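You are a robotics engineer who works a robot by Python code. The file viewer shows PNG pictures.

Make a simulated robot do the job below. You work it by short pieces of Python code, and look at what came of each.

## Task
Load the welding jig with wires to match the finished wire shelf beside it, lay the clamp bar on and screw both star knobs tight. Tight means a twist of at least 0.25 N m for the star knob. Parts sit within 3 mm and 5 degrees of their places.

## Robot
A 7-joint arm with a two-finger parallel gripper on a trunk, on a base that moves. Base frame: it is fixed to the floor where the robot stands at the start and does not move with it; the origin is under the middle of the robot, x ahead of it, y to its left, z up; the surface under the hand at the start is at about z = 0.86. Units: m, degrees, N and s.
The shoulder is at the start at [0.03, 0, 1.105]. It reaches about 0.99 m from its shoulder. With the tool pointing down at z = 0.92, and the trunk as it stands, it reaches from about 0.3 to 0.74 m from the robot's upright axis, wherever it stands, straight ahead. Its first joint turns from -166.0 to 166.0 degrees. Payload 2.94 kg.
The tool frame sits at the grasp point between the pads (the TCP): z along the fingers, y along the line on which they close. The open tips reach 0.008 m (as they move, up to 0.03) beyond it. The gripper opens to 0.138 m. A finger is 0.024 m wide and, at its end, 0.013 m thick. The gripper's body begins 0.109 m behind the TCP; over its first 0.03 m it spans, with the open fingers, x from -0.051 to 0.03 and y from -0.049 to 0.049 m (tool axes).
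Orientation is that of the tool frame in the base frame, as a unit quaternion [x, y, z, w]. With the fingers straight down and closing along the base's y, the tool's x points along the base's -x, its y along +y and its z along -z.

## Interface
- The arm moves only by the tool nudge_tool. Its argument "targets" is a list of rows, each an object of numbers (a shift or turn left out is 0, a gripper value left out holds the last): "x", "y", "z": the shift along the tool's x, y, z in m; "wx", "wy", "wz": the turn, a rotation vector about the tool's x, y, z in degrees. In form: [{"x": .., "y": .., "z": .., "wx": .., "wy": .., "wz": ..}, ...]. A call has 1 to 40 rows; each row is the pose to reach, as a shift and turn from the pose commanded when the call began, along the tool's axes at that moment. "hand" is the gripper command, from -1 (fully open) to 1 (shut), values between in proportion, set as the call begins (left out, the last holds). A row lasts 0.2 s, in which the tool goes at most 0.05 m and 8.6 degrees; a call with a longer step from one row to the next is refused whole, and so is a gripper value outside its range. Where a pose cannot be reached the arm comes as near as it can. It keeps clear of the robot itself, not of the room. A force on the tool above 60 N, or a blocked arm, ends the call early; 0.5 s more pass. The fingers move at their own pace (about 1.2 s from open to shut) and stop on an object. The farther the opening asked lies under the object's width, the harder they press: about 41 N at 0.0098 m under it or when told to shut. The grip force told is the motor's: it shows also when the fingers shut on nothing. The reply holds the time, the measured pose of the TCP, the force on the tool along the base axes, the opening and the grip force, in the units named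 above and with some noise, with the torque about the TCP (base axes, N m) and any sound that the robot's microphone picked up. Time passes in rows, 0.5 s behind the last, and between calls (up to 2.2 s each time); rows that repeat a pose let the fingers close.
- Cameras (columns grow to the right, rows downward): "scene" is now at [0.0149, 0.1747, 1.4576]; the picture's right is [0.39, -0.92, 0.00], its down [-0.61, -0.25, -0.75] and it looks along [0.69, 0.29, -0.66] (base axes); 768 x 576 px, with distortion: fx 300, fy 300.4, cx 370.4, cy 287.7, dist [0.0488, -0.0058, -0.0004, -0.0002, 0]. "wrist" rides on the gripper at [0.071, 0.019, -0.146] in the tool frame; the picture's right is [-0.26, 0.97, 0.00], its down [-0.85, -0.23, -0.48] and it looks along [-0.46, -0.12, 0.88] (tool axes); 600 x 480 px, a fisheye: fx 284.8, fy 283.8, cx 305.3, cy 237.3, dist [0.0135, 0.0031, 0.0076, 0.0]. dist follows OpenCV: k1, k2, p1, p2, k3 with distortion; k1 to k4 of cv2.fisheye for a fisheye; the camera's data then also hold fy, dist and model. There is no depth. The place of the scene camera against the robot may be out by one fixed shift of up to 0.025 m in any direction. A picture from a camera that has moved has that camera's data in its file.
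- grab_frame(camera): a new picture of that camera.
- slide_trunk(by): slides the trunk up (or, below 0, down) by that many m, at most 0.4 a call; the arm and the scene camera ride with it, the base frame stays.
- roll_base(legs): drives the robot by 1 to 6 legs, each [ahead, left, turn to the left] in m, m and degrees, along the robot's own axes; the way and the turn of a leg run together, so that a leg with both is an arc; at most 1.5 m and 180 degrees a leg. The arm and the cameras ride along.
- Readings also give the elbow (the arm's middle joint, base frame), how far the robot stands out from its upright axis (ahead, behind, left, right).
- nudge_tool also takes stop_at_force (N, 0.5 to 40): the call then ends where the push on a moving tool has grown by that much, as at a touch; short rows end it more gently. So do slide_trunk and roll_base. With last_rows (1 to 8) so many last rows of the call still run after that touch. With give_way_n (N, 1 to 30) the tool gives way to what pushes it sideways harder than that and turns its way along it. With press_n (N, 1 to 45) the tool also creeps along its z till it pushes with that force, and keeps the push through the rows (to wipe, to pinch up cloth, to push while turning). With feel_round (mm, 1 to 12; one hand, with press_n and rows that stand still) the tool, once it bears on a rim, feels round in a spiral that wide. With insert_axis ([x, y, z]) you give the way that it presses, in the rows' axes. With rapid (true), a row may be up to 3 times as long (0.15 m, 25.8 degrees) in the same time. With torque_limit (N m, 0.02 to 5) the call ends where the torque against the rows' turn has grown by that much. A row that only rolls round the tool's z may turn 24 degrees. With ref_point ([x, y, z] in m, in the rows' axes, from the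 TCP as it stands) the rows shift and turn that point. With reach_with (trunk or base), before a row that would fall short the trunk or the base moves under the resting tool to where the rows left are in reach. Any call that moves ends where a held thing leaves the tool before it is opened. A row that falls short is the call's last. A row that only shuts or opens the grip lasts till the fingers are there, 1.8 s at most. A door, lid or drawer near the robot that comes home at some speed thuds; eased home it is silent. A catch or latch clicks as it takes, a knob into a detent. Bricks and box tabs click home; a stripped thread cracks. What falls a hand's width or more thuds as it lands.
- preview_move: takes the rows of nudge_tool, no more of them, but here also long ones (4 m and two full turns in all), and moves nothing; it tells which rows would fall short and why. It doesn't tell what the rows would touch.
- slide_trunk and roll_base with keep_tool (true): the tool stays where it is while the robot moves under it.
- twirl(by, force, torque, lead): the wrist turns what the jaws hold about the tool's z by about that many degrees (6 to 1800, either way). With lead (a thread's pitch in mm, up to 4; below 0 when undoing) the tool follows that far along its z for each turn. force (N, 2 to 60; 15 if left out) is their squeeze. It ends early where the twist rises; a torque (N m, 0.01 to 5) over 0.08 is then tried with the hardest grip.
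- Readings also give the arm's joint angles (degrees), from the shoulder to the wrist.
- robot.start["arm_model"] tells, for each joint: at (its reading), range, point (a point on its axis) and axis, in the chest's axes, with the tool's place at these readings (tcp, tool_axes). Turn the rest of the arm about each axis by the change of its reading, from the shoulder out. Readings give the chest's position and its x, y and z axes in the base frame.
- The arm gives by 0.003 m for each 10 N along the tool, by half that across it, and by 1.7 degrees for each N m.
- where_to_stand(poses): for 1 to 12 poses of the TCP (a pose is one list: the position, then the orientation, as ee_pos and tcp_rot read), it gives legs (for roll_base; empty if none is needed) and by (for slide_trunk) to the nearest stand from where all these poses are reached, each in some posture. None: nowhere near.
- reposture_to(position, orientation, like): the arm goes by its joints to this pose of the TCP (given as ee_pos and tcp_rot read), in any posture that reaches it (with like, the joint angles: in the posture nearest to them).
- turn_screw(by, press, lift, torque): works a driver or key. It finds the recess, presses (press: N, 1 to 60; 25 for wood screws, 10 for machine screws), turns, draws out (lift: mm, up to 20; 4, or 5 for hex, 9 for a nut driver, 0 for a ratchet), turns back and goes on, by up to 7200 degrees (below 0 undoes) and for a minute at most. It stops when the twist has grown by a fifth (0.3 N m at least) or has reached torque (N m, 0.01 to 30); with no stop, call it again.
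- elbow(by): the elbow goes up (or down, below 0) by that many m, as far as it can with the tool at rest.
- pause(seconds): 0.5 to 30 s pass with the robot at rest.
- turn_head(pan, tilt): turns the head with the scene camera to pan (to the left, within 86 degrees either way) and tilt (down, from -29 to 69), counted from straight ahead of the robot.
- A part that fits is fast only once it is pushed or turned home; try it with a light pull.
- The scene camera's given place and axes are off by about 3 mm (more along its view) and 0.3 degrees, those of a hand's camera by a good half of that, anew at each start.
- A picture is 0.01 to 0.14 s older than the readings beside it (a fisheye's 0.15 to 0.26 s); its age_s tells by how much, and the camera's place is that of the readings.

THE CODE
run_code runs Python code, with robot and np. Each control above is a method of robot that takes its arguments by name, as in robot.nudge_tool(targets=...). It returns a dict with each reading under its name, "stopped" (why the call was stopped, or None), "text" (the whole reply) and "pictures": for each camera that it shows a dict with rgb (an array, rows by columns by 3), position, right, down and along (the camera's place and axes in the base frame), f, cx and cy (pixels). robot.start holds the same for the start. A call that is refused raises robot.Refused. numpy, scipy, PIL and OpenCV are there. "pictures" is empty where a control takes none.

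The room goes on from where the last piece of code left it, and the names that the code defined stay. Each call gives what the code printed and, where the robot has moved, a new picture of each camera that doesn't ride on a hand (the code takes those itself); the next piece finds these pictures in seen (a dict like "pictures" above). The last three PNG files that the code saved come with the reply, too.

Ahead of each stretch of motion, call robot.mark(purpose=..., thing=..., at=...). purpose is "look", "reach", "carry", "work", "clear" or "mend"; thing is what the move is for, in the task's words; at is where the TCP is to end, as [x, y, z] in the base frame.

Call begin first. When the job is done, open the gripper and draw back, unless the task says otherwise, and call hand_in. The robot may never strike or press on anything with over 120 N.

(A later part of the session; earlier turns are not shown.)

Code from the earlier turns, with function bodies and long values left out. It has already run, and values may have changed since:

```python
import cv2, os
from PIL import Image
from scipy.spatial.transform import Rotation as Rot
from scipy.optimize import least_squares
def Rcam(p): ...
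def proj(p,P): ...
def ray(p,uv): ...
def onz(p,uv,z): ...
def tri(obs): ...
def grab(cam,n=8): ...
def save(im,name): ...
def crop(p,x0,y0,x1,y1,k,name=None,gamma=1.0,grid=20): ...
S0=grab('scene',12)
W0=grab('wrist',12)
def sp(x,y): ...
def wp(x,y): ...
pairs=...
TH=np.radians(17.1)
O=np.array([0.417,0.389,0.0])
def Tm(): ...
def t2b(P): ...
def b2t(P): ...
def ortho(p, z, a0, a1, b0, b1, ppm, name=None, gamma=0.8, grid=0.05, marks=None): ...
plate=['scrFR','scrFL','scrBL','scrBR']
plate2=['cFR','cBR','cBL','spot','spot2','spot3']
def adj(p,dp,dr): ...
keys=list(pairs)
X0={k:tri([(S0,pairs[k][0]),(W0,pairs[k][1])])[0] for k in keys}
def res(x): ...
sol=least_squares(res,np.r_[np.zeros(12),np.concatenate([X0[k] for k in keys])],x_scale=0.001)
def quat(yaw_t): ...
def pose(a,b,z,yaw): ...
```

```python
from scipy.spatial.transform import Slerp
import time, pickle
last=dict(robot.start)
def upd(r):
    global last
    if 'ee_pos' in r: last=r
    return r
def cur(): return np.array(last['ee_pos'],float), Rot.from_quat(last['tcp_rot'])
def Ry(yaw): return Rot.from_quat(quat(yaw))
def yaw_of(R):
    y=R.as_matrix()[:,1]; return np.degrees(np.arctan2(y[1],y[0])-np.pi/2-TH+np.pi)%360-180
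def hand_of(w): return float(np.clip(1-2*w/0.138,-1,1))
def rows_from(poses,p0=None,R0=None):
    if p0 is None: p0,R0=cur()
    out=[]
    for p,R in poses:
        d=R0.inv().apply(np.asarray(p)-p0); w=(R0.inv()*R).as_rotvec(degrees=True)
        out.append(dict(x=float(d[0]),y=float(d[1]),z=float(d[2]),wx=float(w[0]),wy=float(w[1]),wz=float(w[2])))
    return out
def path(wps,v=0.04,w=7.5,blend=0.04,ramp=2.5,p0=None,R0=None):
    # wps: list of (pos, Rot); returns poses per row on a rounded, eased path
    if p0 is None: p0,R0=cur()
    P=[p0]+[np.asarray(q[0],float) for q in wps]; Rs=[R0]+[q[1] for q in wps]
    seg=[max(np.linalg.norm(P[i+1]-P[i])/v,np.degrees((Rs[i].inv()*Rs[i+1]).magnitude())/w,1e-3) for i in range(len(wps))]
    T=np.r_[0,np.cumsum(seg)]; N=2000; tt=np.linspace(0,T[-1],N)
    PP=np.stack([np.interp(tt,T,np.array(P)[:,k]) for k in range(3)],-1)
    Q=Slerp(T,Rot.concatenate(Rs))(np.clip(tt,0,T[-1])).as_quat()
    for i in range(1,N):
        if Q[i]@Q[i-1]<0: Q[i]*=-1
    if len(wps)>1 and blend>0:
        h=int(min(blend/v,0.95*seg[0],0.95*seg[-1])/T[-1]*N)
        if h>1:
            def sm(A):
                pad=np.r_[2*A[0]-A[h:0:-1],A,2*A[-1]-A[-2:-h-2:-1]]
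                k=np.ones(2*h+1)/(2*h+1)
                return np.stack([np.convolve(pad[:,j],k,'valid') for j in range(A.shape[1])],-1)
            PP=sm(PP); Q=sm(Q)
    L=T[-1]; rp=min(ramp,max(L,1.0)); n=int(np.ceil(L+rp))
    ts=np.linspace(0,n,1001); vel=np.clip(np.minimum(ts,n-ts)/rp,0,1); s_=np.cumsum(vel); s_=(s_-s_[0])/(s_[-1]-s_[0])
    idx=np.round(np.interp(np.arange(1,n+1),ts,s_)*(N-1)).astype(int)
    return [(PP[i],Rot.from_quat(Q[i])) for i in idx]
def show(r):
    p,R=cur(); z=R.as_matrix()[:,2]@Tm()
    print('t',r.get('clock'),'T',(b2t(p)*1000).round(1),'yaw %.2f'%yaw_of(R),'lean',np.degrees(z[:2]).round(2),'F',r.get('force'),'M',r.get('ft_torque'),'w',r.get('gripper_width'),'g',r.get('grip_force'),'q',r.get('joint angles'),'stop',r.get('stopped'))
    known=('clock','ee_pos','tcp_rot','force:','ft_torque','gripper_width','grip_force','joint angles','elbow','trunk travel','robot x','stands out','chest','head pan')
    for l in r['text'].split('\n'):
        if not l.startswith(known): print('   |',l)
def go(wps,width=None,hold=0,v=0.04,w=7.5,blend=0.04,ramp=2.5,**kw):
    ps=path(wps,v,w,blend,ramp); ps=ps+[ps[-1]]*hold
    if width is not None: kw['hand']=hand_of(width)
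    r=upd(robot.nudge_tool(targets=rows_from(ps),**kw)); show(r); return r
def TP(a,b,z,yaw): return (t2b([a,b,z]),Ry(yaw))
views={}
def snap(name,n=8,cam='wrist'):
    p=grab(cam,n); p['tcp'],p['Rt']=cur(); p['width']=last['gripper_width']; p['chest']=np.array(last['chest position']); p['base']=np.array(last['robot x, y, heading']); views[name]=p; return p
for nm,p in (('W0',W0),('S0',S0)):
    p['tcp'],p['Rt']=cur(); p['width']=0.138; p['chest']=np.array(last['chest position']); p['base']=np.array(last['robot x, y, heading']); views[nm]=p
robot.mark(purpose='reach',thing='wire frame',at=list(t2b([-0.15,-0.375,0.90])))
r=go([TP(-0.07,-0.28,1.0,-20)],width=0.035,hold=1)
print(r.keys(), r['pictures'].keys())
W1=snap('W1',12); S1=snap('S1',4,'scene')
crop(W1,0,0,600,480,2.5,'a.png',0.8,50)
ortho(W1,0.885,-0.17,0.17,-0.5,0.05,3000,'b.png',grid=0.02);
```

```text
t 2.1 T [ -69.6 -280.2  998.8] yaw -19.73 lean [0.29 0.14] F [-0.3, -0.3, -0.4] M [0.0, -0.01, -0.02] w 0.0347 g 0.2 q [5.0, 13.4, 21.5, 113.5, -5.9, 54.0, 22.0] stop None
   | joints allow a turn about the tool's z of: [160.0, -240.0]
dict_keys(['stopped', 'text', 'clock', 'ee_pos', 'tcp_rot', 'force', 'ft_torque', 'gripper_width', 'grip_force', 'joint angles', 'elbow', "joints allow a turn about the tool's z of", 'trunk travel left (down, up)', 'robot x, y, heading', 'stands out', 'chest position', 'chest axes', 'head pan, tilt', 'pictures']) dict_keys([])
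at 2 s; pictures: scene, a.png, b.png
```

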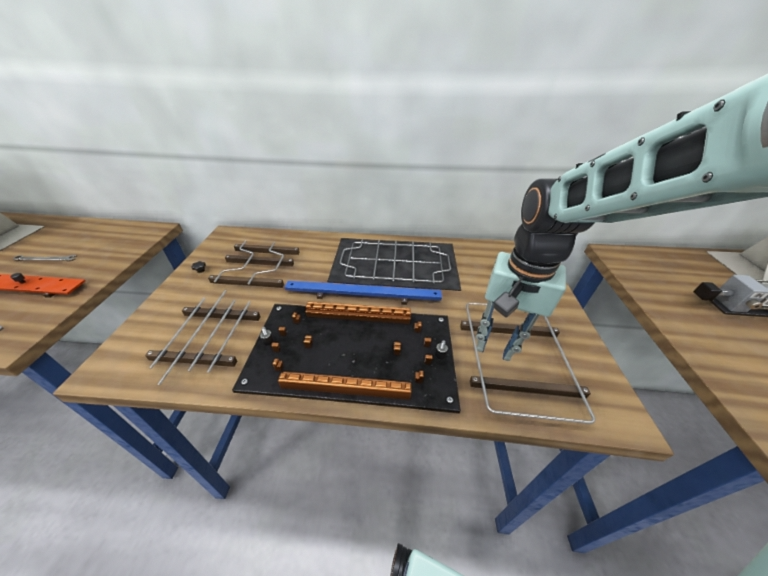

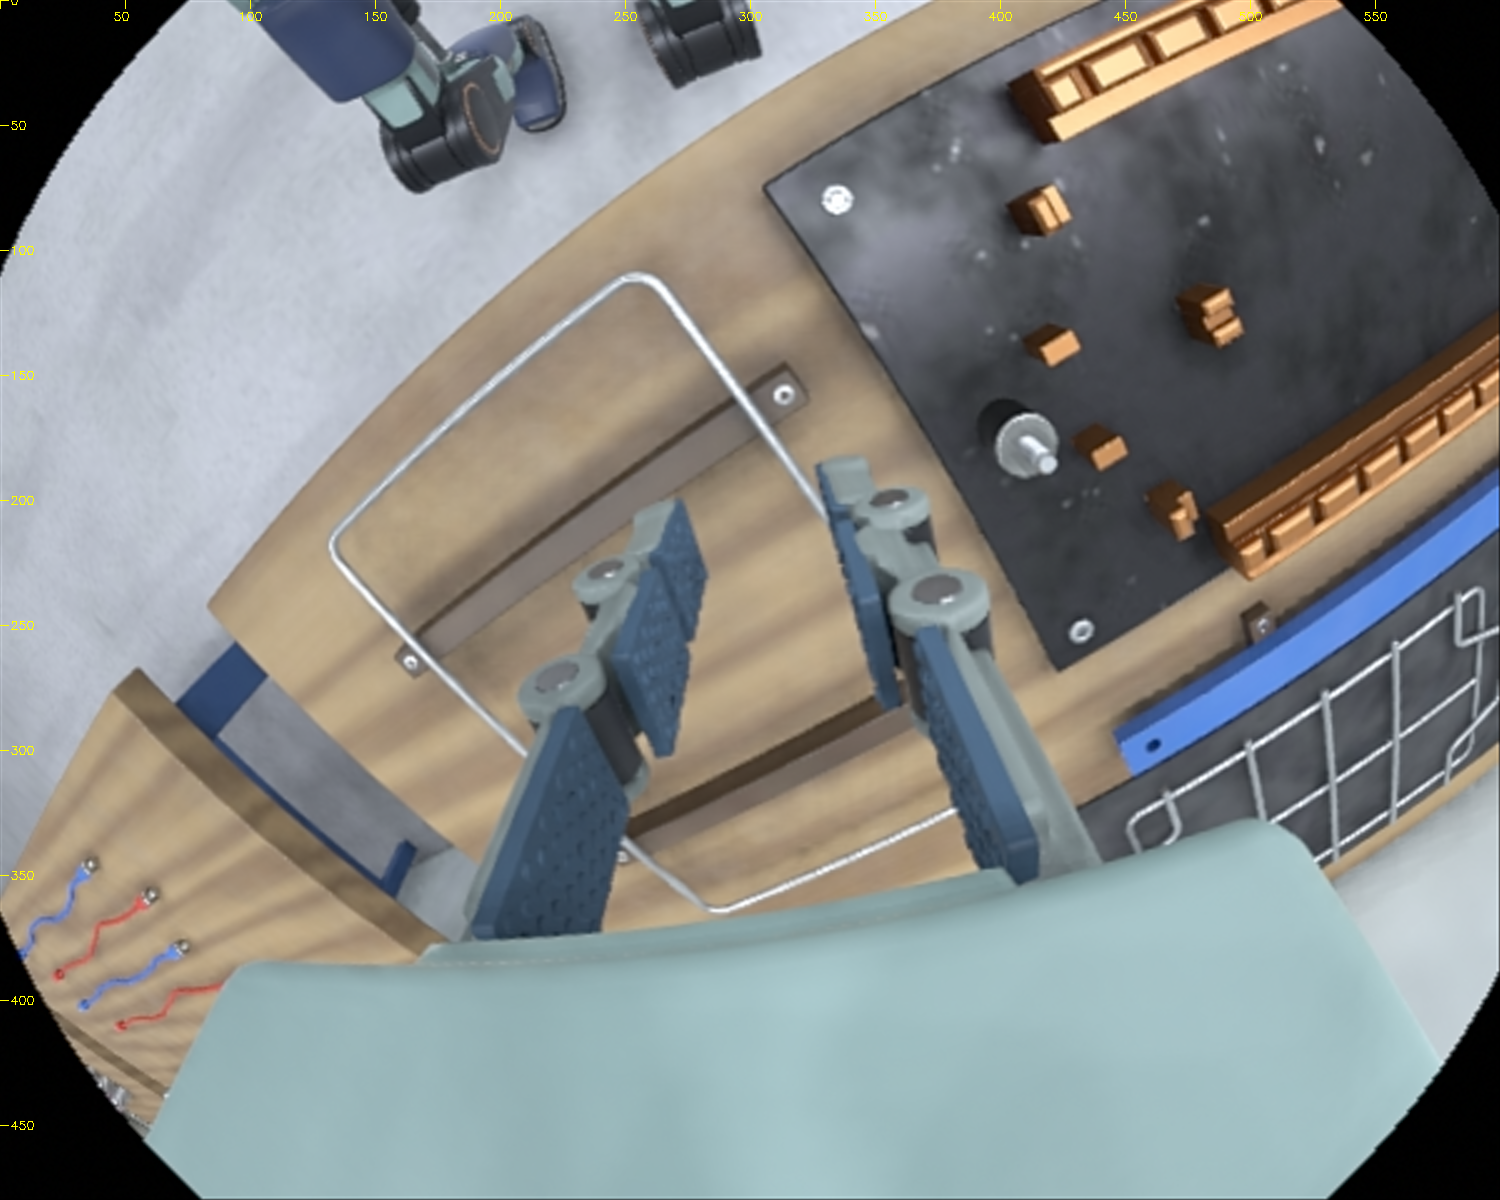

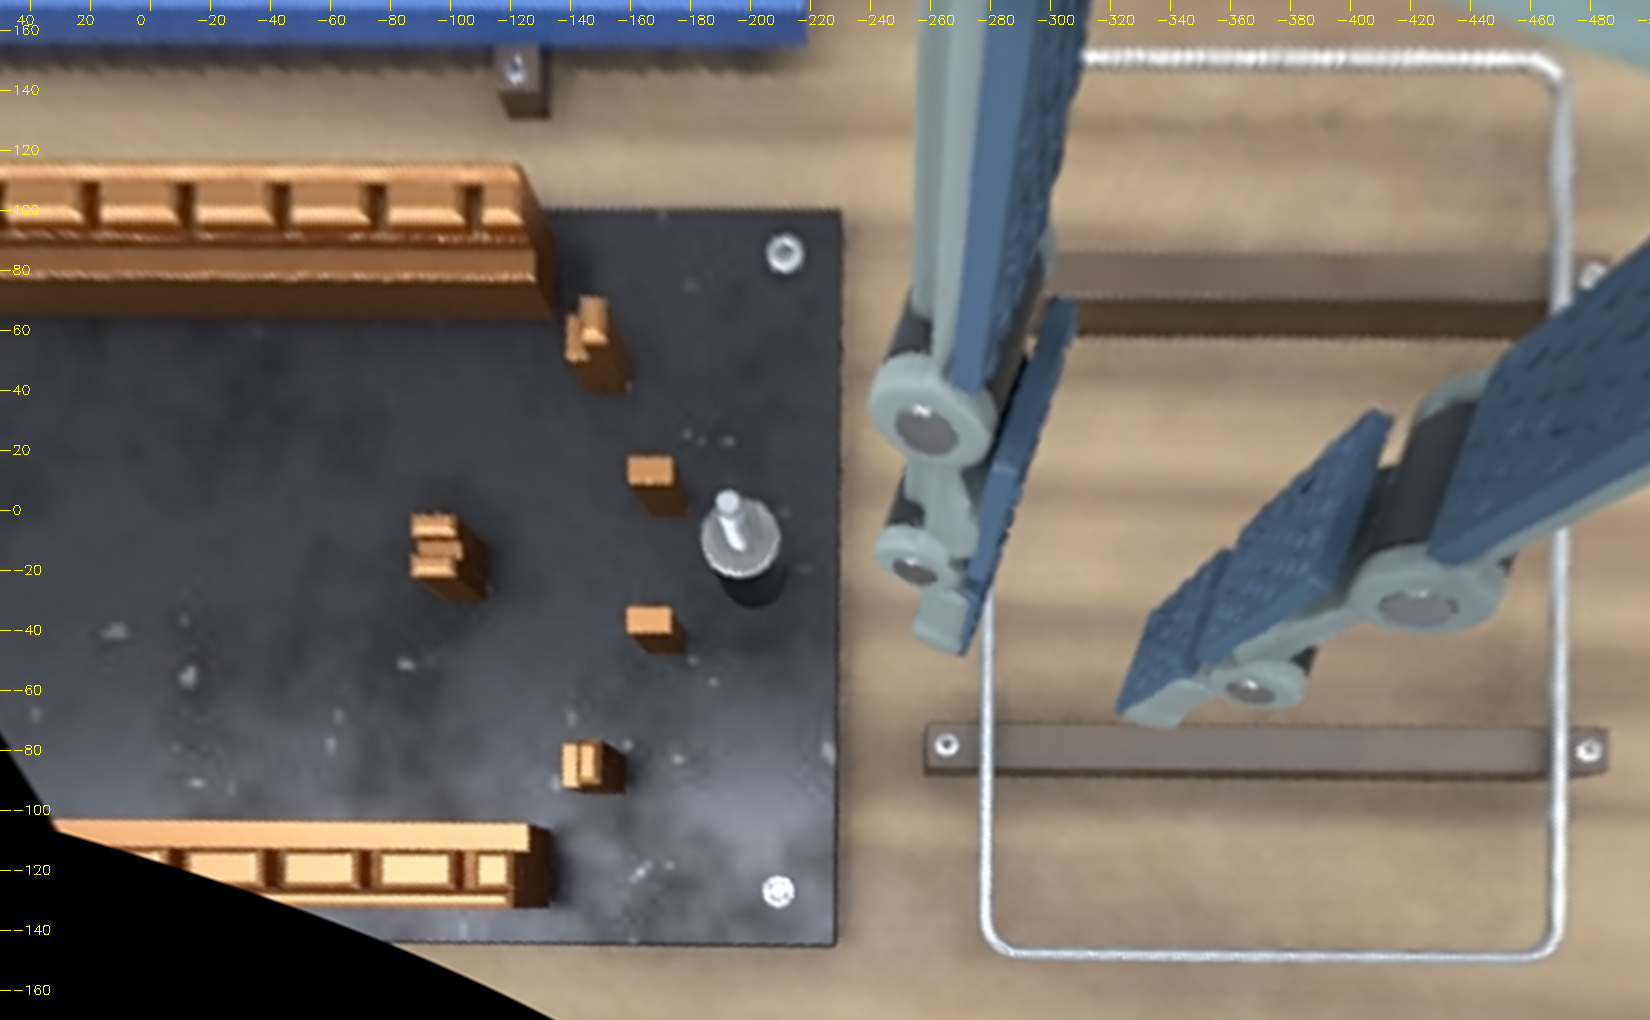

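```python
crop(W1,295,0,525,150,7,'a.png',0.7,10)
crop(W1,385,140,545,310,8,'b.png',0.7,10)
crop(W1,210,165,400,320,8,'c.png',0.7,10);
```

```text
at 2 s; pictures: a.png, b.png, c.png
```

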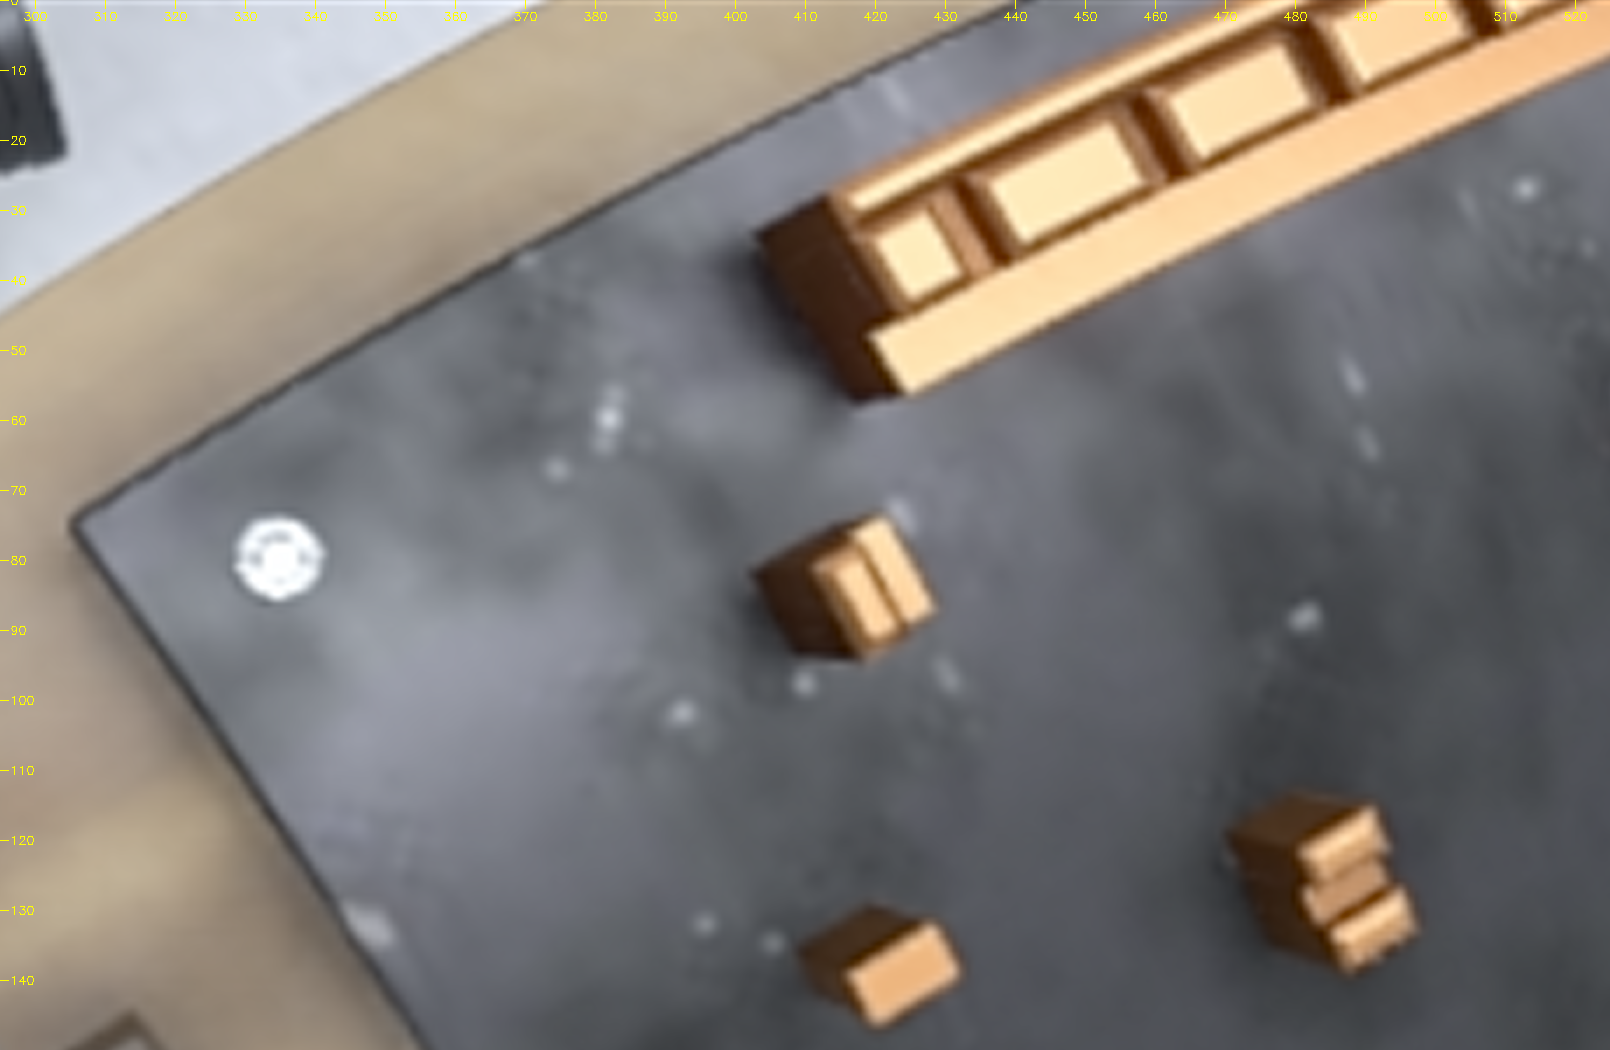

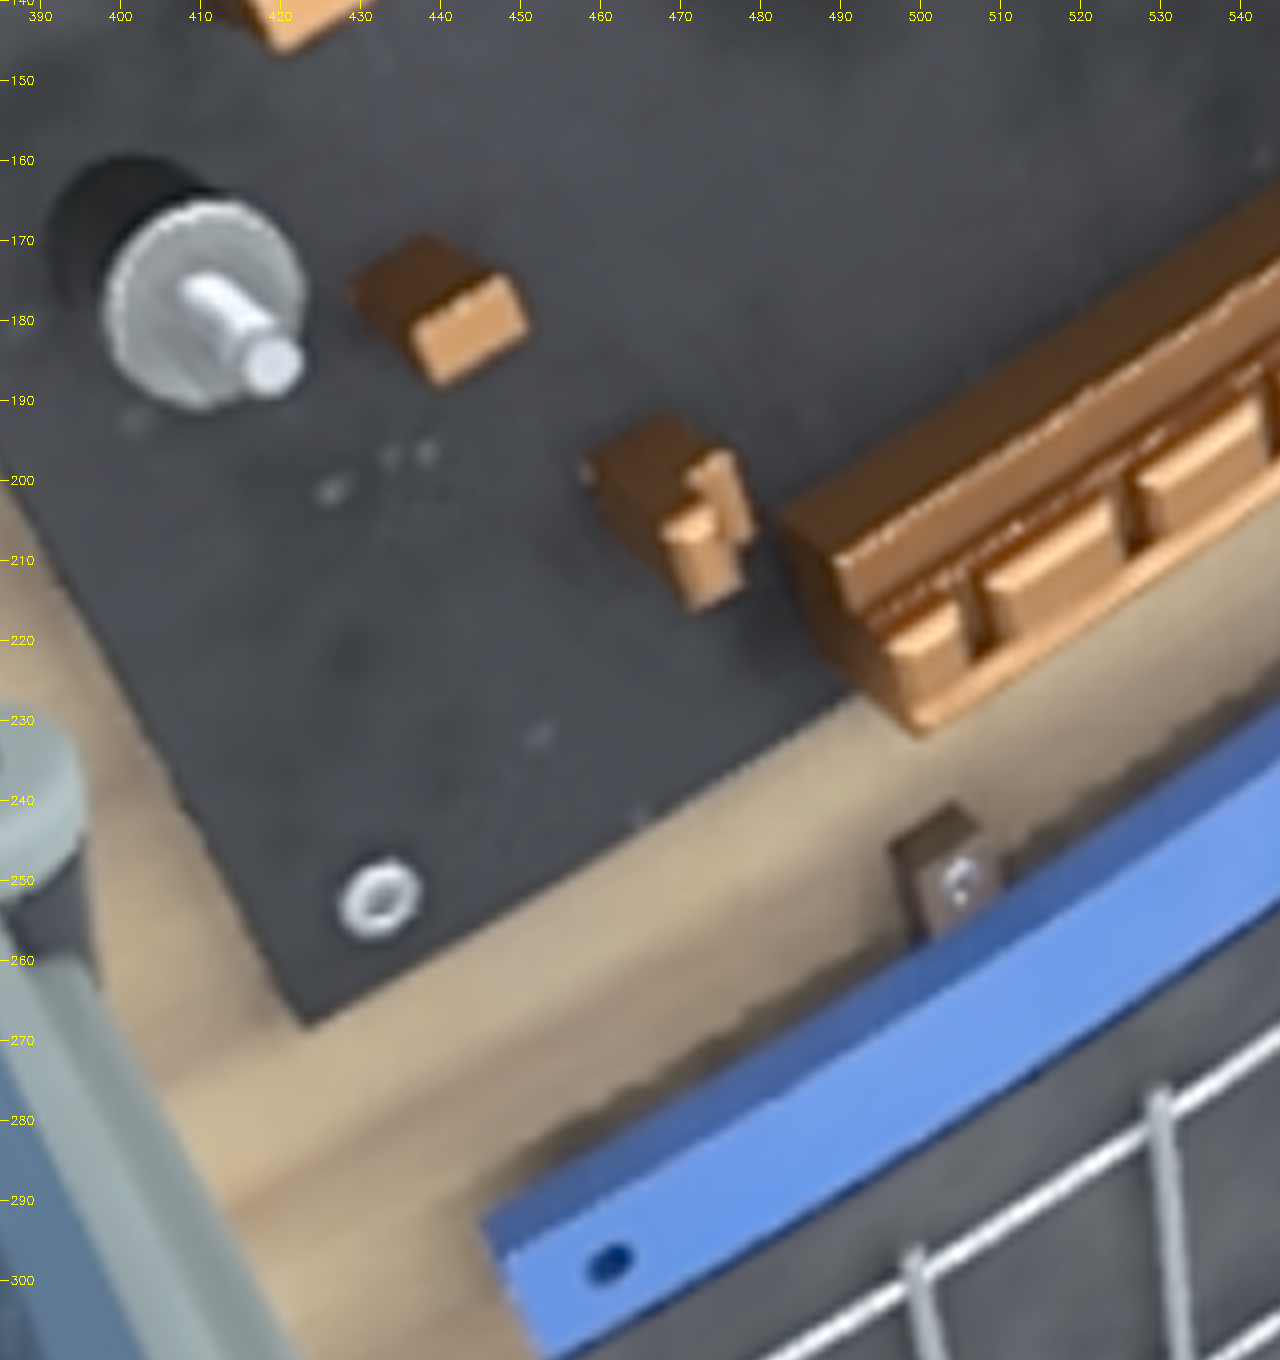

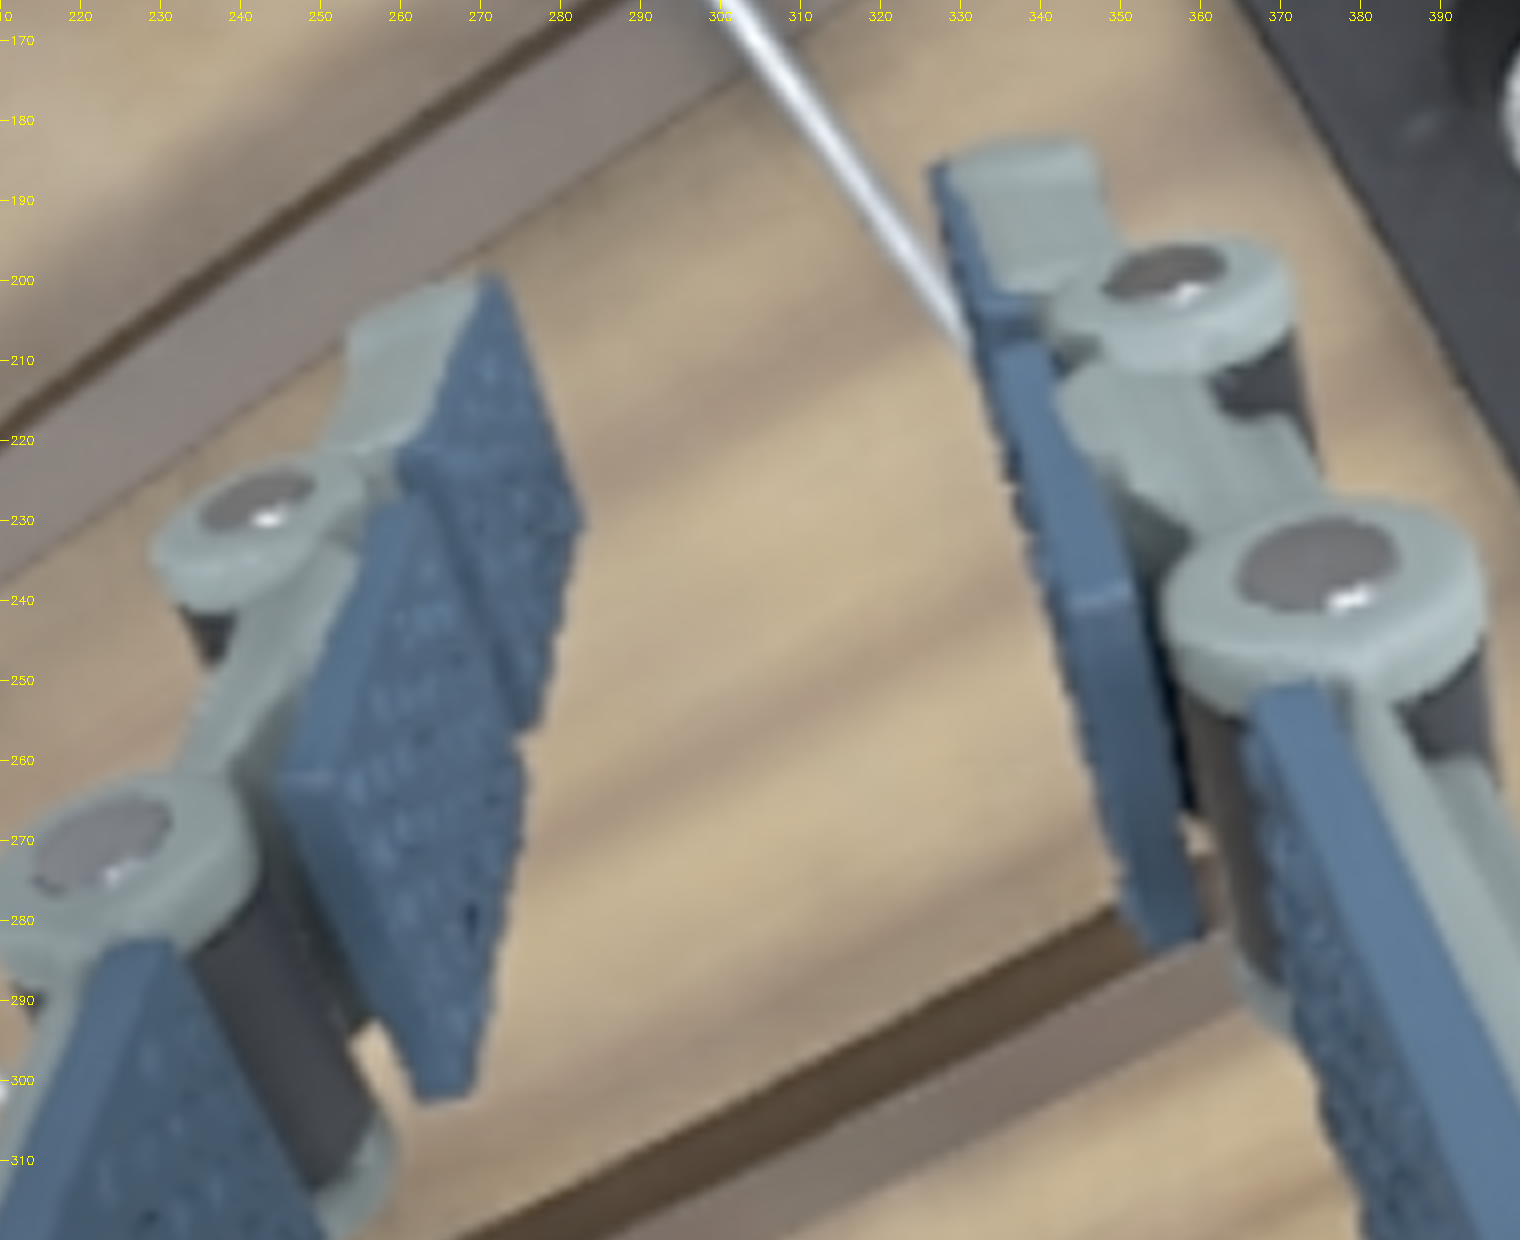

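```python
for nm in ('W0','W1'):
    p=views[nm]; print(nm,p['Rt'].inv().apply(p['position']-p['tcp']).round(4),(Rcam(p)@p['Rt'].as_matrix()).round(4).tolist())
obs={k:{'S0':v[0],'W0':v[1]} for k,v in pairs.items()}
def ob(view,x0,y0,k,**kw):
    for n,(x,y) in kw.items(): obs.setdefault(n,{})[view]=(x0+x/k,y0+y/k)
ob('W1',295,0,7,scrFR=(280,558),cFR=(72,523),pR1=(904,974),spot3=(1305,617),s4=(683,712),s5=(805,683),s6=(609,417),s7=(557,469),s8=(1525,188),s9=(706,924),
   ledFR=(909,395),ledFRo=(870,334),LFRi=(934,607),LFRtop=(869,598),VRf=(1337,842),VRb=(1372,928),toothF1=(917,254),toothF2=(1060,181),toothF3=(1234,98),railFRb=(754,236))
ob('W1',385,140,8,scrBR=(380,898),cBR=(306,1029),pR2=(470,329),wR=(205,305),tipR=(273,367),s10=(331,490),s11=(427,451),s12=(538,737),holeR=(610,1265),barsupR=(961,878),LBRtop=(703,560),ledBR=(835,563),railBRo=(922,736))
ob('W1',0,0,2.5,spot=(1319,145),spot2=(1366,158),fs1=(784,395),fs2=(411,662))
ob('W0',295,0,5,s4=(300,545),s5=(352,532),s6=(274,427),s8=(605,400),s10=(407,837),ledFR=(387,420),ledFRo=(372,399),toothF1=(387,367),toothF2=(452,337),toothF3=(530,298),LFRi=(397,503),VRf=(583,592),VRb=(598,632),fs1=(72,692),ledBR=(610,868))
ob('W0',0,0,2,holeR=(812,473),fs2=(423,404))
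ob('S0',225,275,6,holeR=(1260,107),barsupR=(1073,151),VRf=(1030,434),VRb=(1032,408),LFRtop=(1177,588),LBRtop=(1165,290),fs3=(1437,286))
ob('W0',295,0,5,fs3=(296,1060))
cal=dict(w=np.zeros(6),s=np.zeros(6)); vadj={}
def V(name,w=None,s=None,va=None):
    p=views[name]; w=cal['w'] if w is None else w; s=cal['s'] if s is None else s
    va=vadj.get(name,np.zeros(6)) if va is None else va
    if p['model']=='fisheye':
        Rt=p['Rt']; return adj(p,Rt.apply(w[:3])+va[:3],Rt.apply(w[3:])+va[3:])
    R=Rcam(p); return adj(p,R.T@s[:3]+va[:3],R.T@s[3:]+va[3:])
groups=[plate,plate2+['s4','s5','s6','s7','s8','s9','s10','s11','s12'],['pR1','pR2','pL1','pL2'],['wR','wL'],['tipR','tipL'],['holeL','holeR'],['fs1','fs2','fs3'],['toothF1','toothF2','toothF3'],['ledFR','ledFRo','ledBR']]
pts={}
extra_res=[]
def bundle(verbose=True,sp_=0.0003,sr_=0.0008):
    global pts
    ks=[k for k in obs if len(obs[k])>=2]; vs=sorted({v for k in ks for v in obs[k]})
    X=np.array([pts[k] if k in pts else tri([(V(v),uv) for v,uv in obs[k].items()])[0] for k in ks]); ki={k:i for i,k in enumerate(ks)}
    per={v:([ki[k] for k in ks if v in obs[k]],np.array([obs[k][v] for k in ks if v in obs[k]])) for v in vs}
    n=12+6*len(vs)
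    def f(x,det=False):
        P=x[n:].reshape(-1,3); r=[]; D={}
        for i,v in enumerate(vs):
            va=x[12+6*i:18+6*i]; e=proj(V(v,x[:6],x[6:12],va),P[per[v][0]])-per[v][1]; D[v]=e
            r.append(e.ravel()/0.3); r.append(va[:3]/(sp_*views[v].get('loose',1))); r.append(va[3:]/(sr_*views[v].get('loose',1)))
        for g in groups:
            z=np.array([P[ki[k],2] for k in g if k in ki])
            if len(z)>1: r.append((z-z.mean())/0.0003)
        r+= [x[:3]/0.0015,x[3:6]/0.003,x[6:9]/0.015,x[9:12]/0.005]
        for fn in extra_res: r.append(np.atleast_1d(fn({k:P[i] for k,i in ki.items()})))
        return D if det else np.concatenate(r)
    x0=np.r_[cal['w'],cal['s'],np.concatenate([vadj.get(v,np.zeros(6)) for v in vs]),X.ravel()]
    s=least_squares(f,x0,x_scale=0.001,loss='soft_l1',f_scale=1.5,max_nfev=40)
    x=s.x; cal['w']=x[:6].copy(); cal['s']=x[6:12].copy()
    for i,v in enumerate(vs): vadj[v]=x[12+6*i:18+6*i].copy()
    pts.update({k:x[n:].reshape(-1,3)[i].copy() for k,i in ki.items()})
    cov=np.linalg.inv(s.jac.T@s.jac); sd=np.sqrt(np.diag(cov))
    print('cost',round(s.cost,1),'w',(cal['w']*1000).round(2),'sd',(sd[:6]*1000).round(2),'s',(cal['s']*1000).round(1))
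    for v,e in f(x,True).items():
        bad=[(ks[per[v][0][i]],e[i].round(1).tolist()) for i in range(len(e)) if np.abs(e[i]).max()>0.8]
        print(v,'rms %.2f'%np.sqrt((e**2).mean()),(vadj[v]*1000).round(2),bad)
    if verbose:
        for k in (ks if verbose is True else verbose): print(k,(b2t(pts[k])*1000).round(1),(sd[n+3*ki[k]:n+3*ki[k]+3]*1000).round(1))
bundle()
def toolray(name,uv):
    p=V(name); return p['Rt'].inv().apply(p['position']-p['tcp']), p['Rt'].inv().apply(ray(p,uv)[0])
for nm,(x,y),xx in (('Lfront',(492,273),0.012),('Lback',(584,525),-0.012),('Rfront',(928,165),0.012),('Ltop',(415,455),0.012),('Rtop',(975,300),0.012)):
    o,d=toolray('W1',(210+x/8,165+y/8)); print(nm,'on x:',((o+d*(xx-o[0])/d[0])*1000).round(1),'on y:',((o+d*((-1 if nm[0]=='L' else 1)*0.01735-o[1])/d[1])*1000).round(1))
```

```text
W0 [ 0.0701  0.0184 -0.1458] [[-0.263, 0.9648, 0.0008], [-0.8481, -0.2307, -0.477], [-0.4601, -0.1261, 0.8789]]
W1 [ 0.0698  0.0193 -0.1458] [[-0.2627, 0.9649, 0.0045], [-0.8498, -0.2292, -0.4746], [-0.4569, -0.1286, 0.8802]]
cost 196.7 w [-0.07 -0.07 -0.09 -2.85 -2.11 -1.81] sd [1.49 1.49 1.5  1.93 1.96 2.97] s [-6.6  7.5  4.7  1.5  2.2  5.1]
S0 rms 0.19 [-0.    0.   -0.    0.06 -0.02 -0.11] [('VRf', [-0.1, 1.0])]
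W0 rms 2.83 [0.02 0.03 0.   0.02 0.02 0.26] [('s8', [17.4, -17.4])]
W1 rms 0.14 [-0.01 -0.03  0.    0.14 -0.16 -0.14] []
scrFR [-126.1 -208.1  878.2] [1.7 1.7 2.1]
scrFL [-123.2  220.   878.2] [2.2 2.5 2.1]
scrBL [ 95.8 218.9 878.2] [2.4 2.7 2.1]
scrBR [  92.6 -210.   878.2] [2.  1.8 2.1]
cFR [-144.7 -227.   874.9] [1.7 1.7 2. ]
cBR [ 110.6 -228.6  874.9] [2.  1.8 2. ]
cBL [113.7 236.2 874.9] [2.4 2.7 2. ]
pR1 [ -40.6 -169.3  898.9] [1.7 1.7 2.1]
pR2 [   6.6 -169.6  898.9] [1.8 1.8 2.1]
pL1 [-38.2 178.4 898.9] [2.1 2.5 2.1]
pL2 [  8.8 177.9 899. ] [2.2 2.5 2.1]
wR [ -17.2 -199.1  904. ] [1.8 1.7 2.2]
wL [-14. 209. 904.] [2.2 2.6 2.2]
tipR [ -16.7 -199.2  925.3] [1.7 1.7 2.1]
tipL [-13.9 208.2 925.3] [2.2 2.6 2.1]
holeL [185.1 207.7 886.9] [2.5 2.9 2.3]
spot [-51.7  -2.7 874.9] [1.8 2.  2. ]
spot2 [-36.1  22.7 874.9] [1.9 2.  2. ]
spot3 [-47.6 -78.3 875. ] [1.8 1.8 2. ]
barsupL [159.4 121.8 876.1] [2.5 2.9 2.9]
s4 [ -80.3 -172.7  875. ] [1.7 1.7 2. ]
s5 [ -75.3 -155.3  875. ] [1.7 1.7 2. ]
s6 [-119.6 -159.9  875. ] [1.7 1.7 2. ]
s8 [-88.8  -6.9 875.1] [1.9 2.2 2. ]
ledFR [-104.8 -130.1  896.7] [1.7 1.8 2.3]
ledFRo [-113.7 -130.6  896.7] [1.7 1.8 2.3]
LFRi [ -79.3 -140.4  894.1] [1.7 2.  3.4]
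LFRtop [ -85.9 -150.8  901.9] [1.7 1.8 2.4]
VRf [-23.1 -99.  895. ] [1.8 1.9 2.4]
VRb [ -9.2 -99.4 895.5] [1.8 1.9 2.2]
toothF1 [-120.2 -122.7  904. ] [1.7 1.8 2.3]
toothF2 [-120.1  -99.4  904. ] [1.7 1.9 2.3]
toothF3 [-119.9  -69.5  904. ] [1.8 2.  2.3]
s10 [  29.9 -190.3  874.9] [1.8 1.8 2. ]
holeR [ 182.7 -200.5  886.8] [2.2 2.  2.3]
barsupR [ 159.7 -115.4  874.3] [2.6 2.3 2.7]
LBRtop [  54.8 -151.7  898.9] [2.1 2.  2.5]
ledBR [  69.4 -132.   896.7] [2.  2.  2.3]
fs1 [ -76.8 -265.2  883.5] [1.7 1.7 2.4]
fs2 [ -78.5 -479.9  883.5] [1.9 2.1 2.3]
fs3 [  81.8 -266.6  883.5] [2.1 1.8 2.3]
Lfront on x: [ 12.  -19.6  28.5] on y: [ 15.3 -17.4  18.5]
Lback on x: [-12. -19.  28.] on y: [ -8.5 -17.4  20.5]
Rfront on x: [12.  17.1 27.6] on y: [20.1 17.4  3.2]
Ltop on x: [ 12.  -21.3  -5.6] on y: [ 17.6 -17.4 -19.2]
Rtop on x: [12.  18.3 -2.9] on y: [-44.3  17.4 136.5]
at 2 s; pictures: none, as the robot has not moved
```

```python
del obs['s8']['W0']; pts.pop('s8')
bundle(False)
from scipy.ndimage import map_coordinates
def wire_pts(name,A,B,n=14,half=7,mode='chroma',along=2.0):
    # centre line of a wire near the 3D segment A-B (base frame): pixel points and widths
    p=V(name); im=p['rgb']; out=[]
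    ch=(im[...,2]-im[...,0]) if mode=='chroma' else im.mean(-1)
    for t in np.linspace(0,1,n):
        P=A+(B-A)*t; u=proj(p,P); d=proj(p,P+(B-A)/np.linalg.norm(B-A)*0.002)-u; d/=np.linalg.norm(d); nn=np.array([-d[1],d[0]])
        for it in range(2):
            ss=np.arange(-half,half+0.01,0.25); al=np.linspace(-along,along,5)
            G=u+ss[:,None,None]*nn+al[None,:,None]*d
            pr=map_coordinates(ch,[G[...,1],G[...,0]],order=1,mode='nearest').mean(1)
            l,r_=pr[:6].mean(),pr[-6:].mean(); bg=l+(r_-l)*(ss+half)/(2*half); q=pr-bg
            m=q.max(); wq=np.clip(q-0.25*m,0,None); c=(wq*ss).sum()/(wq.sum()+1e-9); u=u+c*nn
        ok=(m>12) and abs(l-r_)<0.5*m and 3<u[0]<im.shape[1]-3 and 3<u[1]<im.shape[0]-3
        if ok: out.append((u,nn,(q>0.5*m).sum()*0.25,np.linalg.norm(P-p['position'])/p['f'],m))
    return out
def line_res(name,uvs,A,B):
    p=V(name); r=ray(p,uvs); nrm=np.cross(A-p['position'],B-p['position']); nrm/=np.linalg.norm(nrm)
    return r@nrm*p['f']
def frame_sides(x):
    ca,cb,z,yw,L,W=x[:6]; R=Rot.from_euler('zyx',[yw,x[6] if len(x)>6 else 0,x[7] if len(x)>6 else 0]).as_matrix()
    c=np.array([ca,cb,z]); f=lambda a,b:t2b(c+R@np.array([a,b,0]))
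    m=0.02
    return dict(near=(f(-L/2,-W/2+m),f(-L/2,W/2-m)),far=(f(L/2,-W/2+m),f(L/2,W/2-m)),left=(f(-L/2+m,W/2),f(L/2-m,W/2)),right=(f(-L/2+m,-W/2),f(L/2-m,-W/2)))
def fit_frame(x0,names,use=None):
    x=np.array(x0,float)
    for it in range(2):
        M={(v,k):wire_pts(v,*s,half=7 if v[0]=='W' else 5) for v in names for k,s in frame_sides(x).items()}
        M={k:m for k,m in M.items() if len(m)>2}
        f=lambda x:np.concatenate([line_res(v,np.array([q[0] for q in m]),*frame_sides(x)[k]) for (v,k),m in M.items()])
        s=least_squares(f,x,loss='cauchy',f_scale=0.3,x_scale=0.001); x=s.x
    for (v,k),m in M.items():
        e=line_res(v,np.array([q[0] for q in m]),*frame_sides(x)[k])
        print(v,k,len(m),'res %.2f'%np.median(e),'width mm %.1f'%(1000*np.median([q[2]*q[3] for q in m])))
    return x
FX=fit_frame([0.002,-0.374,0.885,0,0.3,0.19],['W0','W1','S0']); print((FX*1000).round(1))
ortho(V('W1'),0.875,0.2,0.47,-0.28,0.12,3500,'a.png',grid=0.02);
ortho(V('S0'),0.875,0.2,0.47,-0.28,0.12,3500,'b.png',grid=0.02);
```

```text
cost 24.5 w [-0.06 -0.1  -0.09 -3.56 -1.51 -1.88] sd [1.49 1.49 1.49 1.97 1.92 2.99] s [-7.5  7.4  3.8  1.3  2.5  5.1]
S0 rms 0.19 [-0.    0.   -0.    0.05 -0.01 -0.12] [('VRf', [-0.1, 1.0])]
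W0 rms 0.17 [ 0.04  0.01  0.   -0.05 -0.17  0.21] []
W1 rms 0.11 [-0.04 -0.02 -0.    0.26  0.06 -0.09] []
W0 near 14 res -0.06 width mm 6.6
W0 far 14 res -0.11 width mm 6.6
W0 left 14 res 0.14 width mm 7.2
W0 right 14 res 0.15 width mm 7.4
W1 near 14 res 0.04 width mm 5.2
W1 far 11 res 0.03 width mm 5.5
W1 left 8 res -0.30 width mm 5.3
W1 right 8 res -0.04 width mm 5.7
S0 near 14 res -0.01 width mm 8.8
S0 far 14 res 0.23 width mm 9.5
S0 left 13 res -0.03 width mm 9.2
S0 right 12 res -0.12 width mm 10.1
[   2.1 -373.6  885.3   -7.7  299.1  189.6]
at 2 s; pictures: a.png, b.png
```

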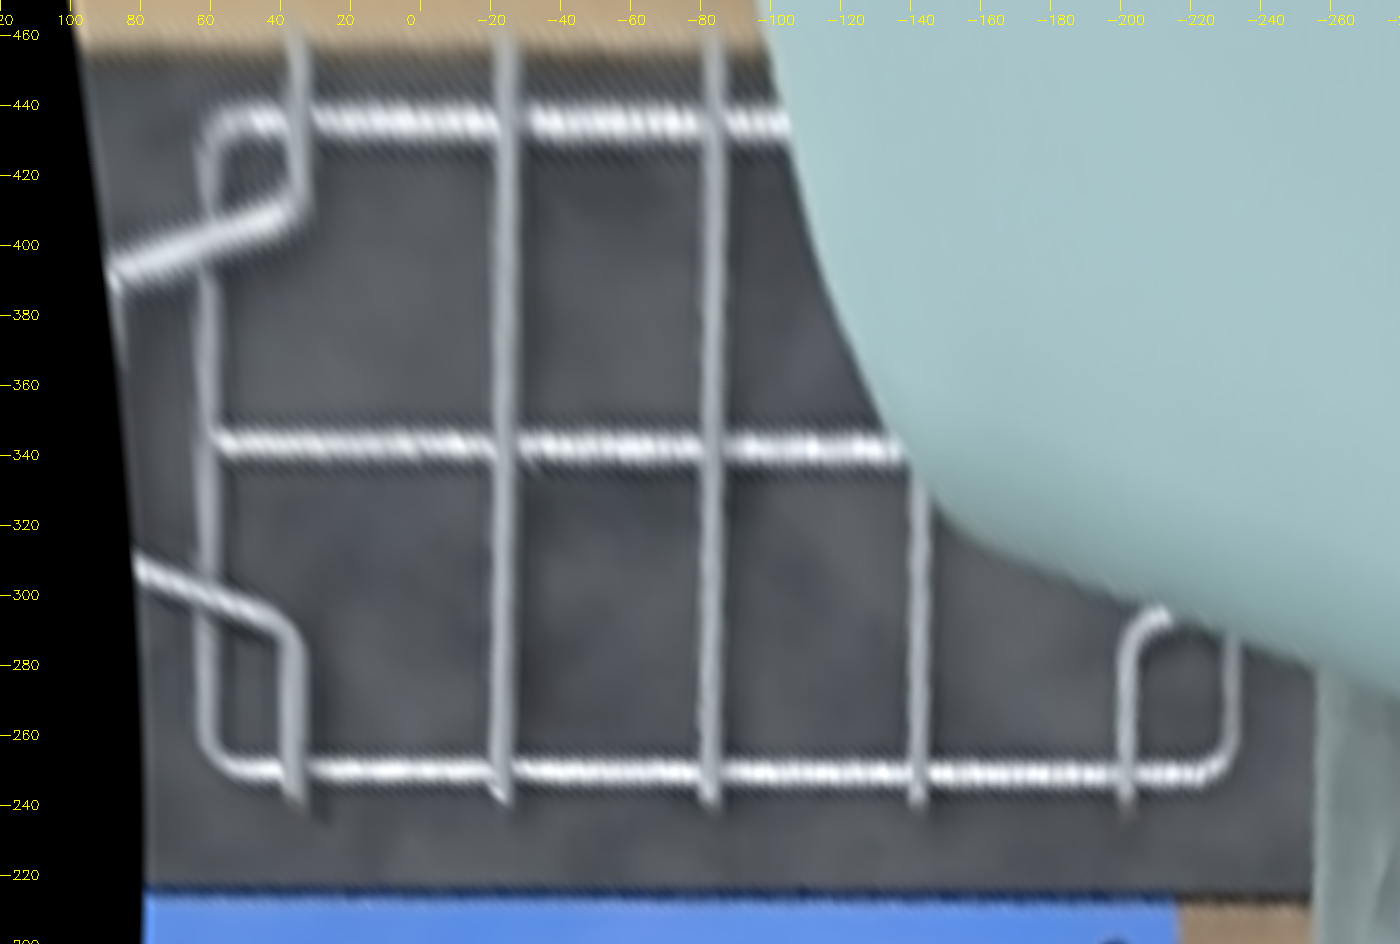

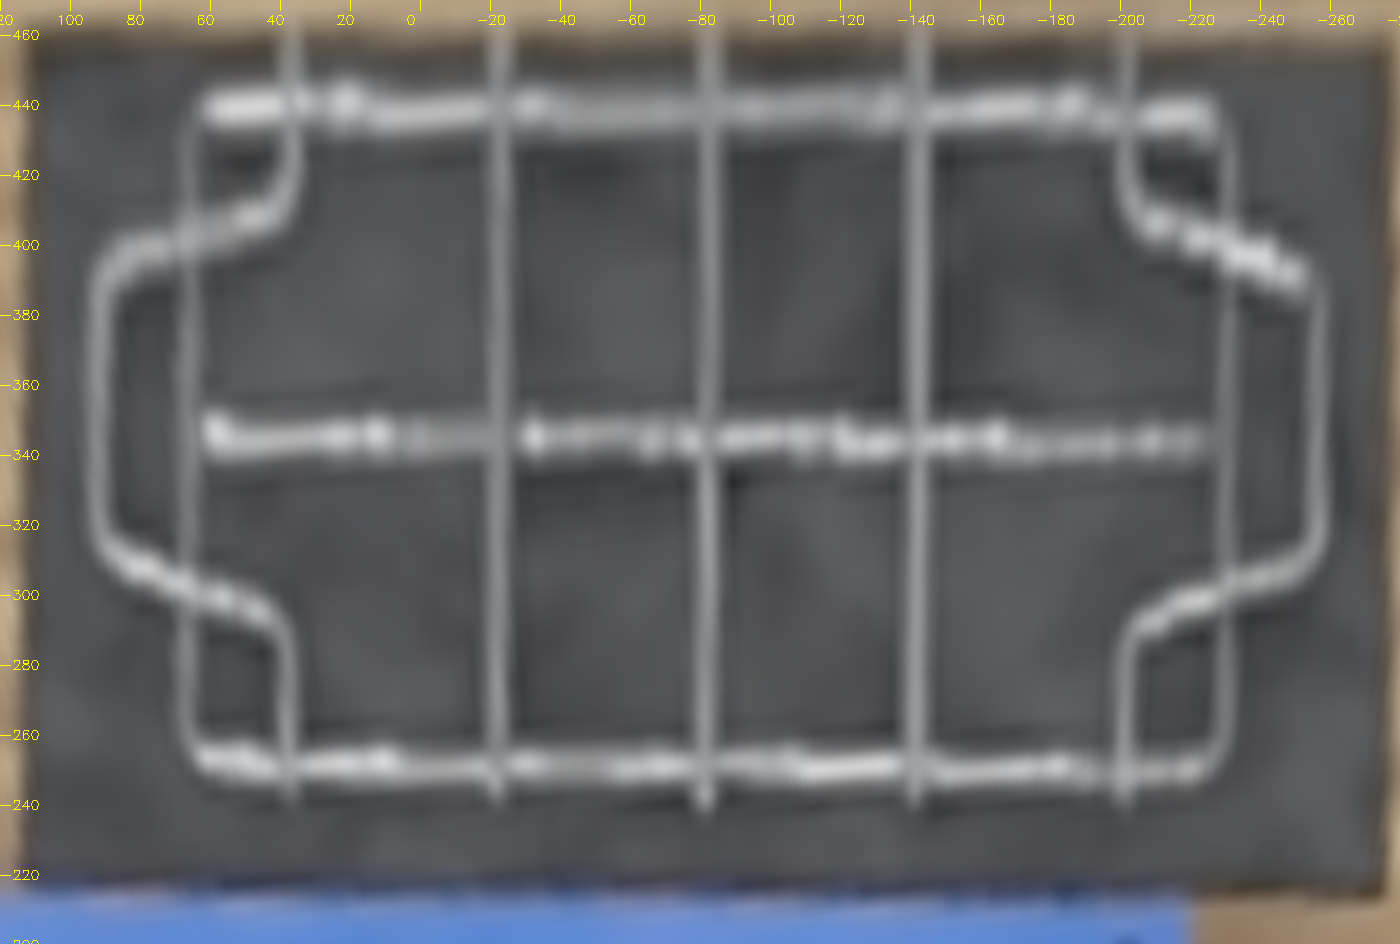

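```python
Fc=t2b([FX[0],FX[1],FX[2]]); Fyaw=FX[3]+TH
d=pts['wL']-pts['wR']+pts['tipL']-pts['tipR']+pts['holeL']-pts['holeR']+pts['scrFL']-pts['scrFR']+pts['scrBL']-pts['scrBR']
TH=float(np.arctan2(d[1],d[0])-np.pi/2); O=(pts['wL']+pts['wR'])/2; O[2]=0
print(np.degrees(TH),O)
FX=np.r_[b2t(Fc),Fyaw-TH,FX[4],FX[5]]; print((FX*1000).round(1))
cornr=np.array([FX[0]-FX[4]/2,FX[1]-FX[5]/2]); print(cornr)
G=cornr+0.0061
ortho(V('W1'),FX[2],cornr[0]-0.02,cornr[0]+0.05,cornr[1]-0.02,cornr[1]+0.21,7000,'a.png',grid=0.01,marks=[cornr,G]);
robot.mark(purpose='reach',thing='wire frame',at=list(t2b([G[0],G[1],0.909])))
r=go([TP(G[0],G[1],0.945,-45)],hold=1)
W2=snap('W2',12)
crop(W2,0,0,600,480,2.5,'b.png',0.8,50);
```

```text
16.689673725205942 [0.40053553 0.3899501  0.        ]
[ 2.030e+01 -3.792e+02  8.853e+02 -6.000e-01  2.991e+02  1.896e+02]
[-0.1292318 -0.474064 ]
t 4.1 T [-123.7 -469.2  945.7] yaw -45.40 lean [-0.26  0.02] F [-0.9, 0.1, 0.0] M [-0.01, 0.04, 0.04] w 0.0347 g 0.0 q [20.7, 15.4, 7.8, 119.9, -2.9, 45.0, 17.6] stop None
   | joints allow a turn about the tool's z of: [210.0, -240.0]
at 4 s; pictures: scene, a.png, b.png
```

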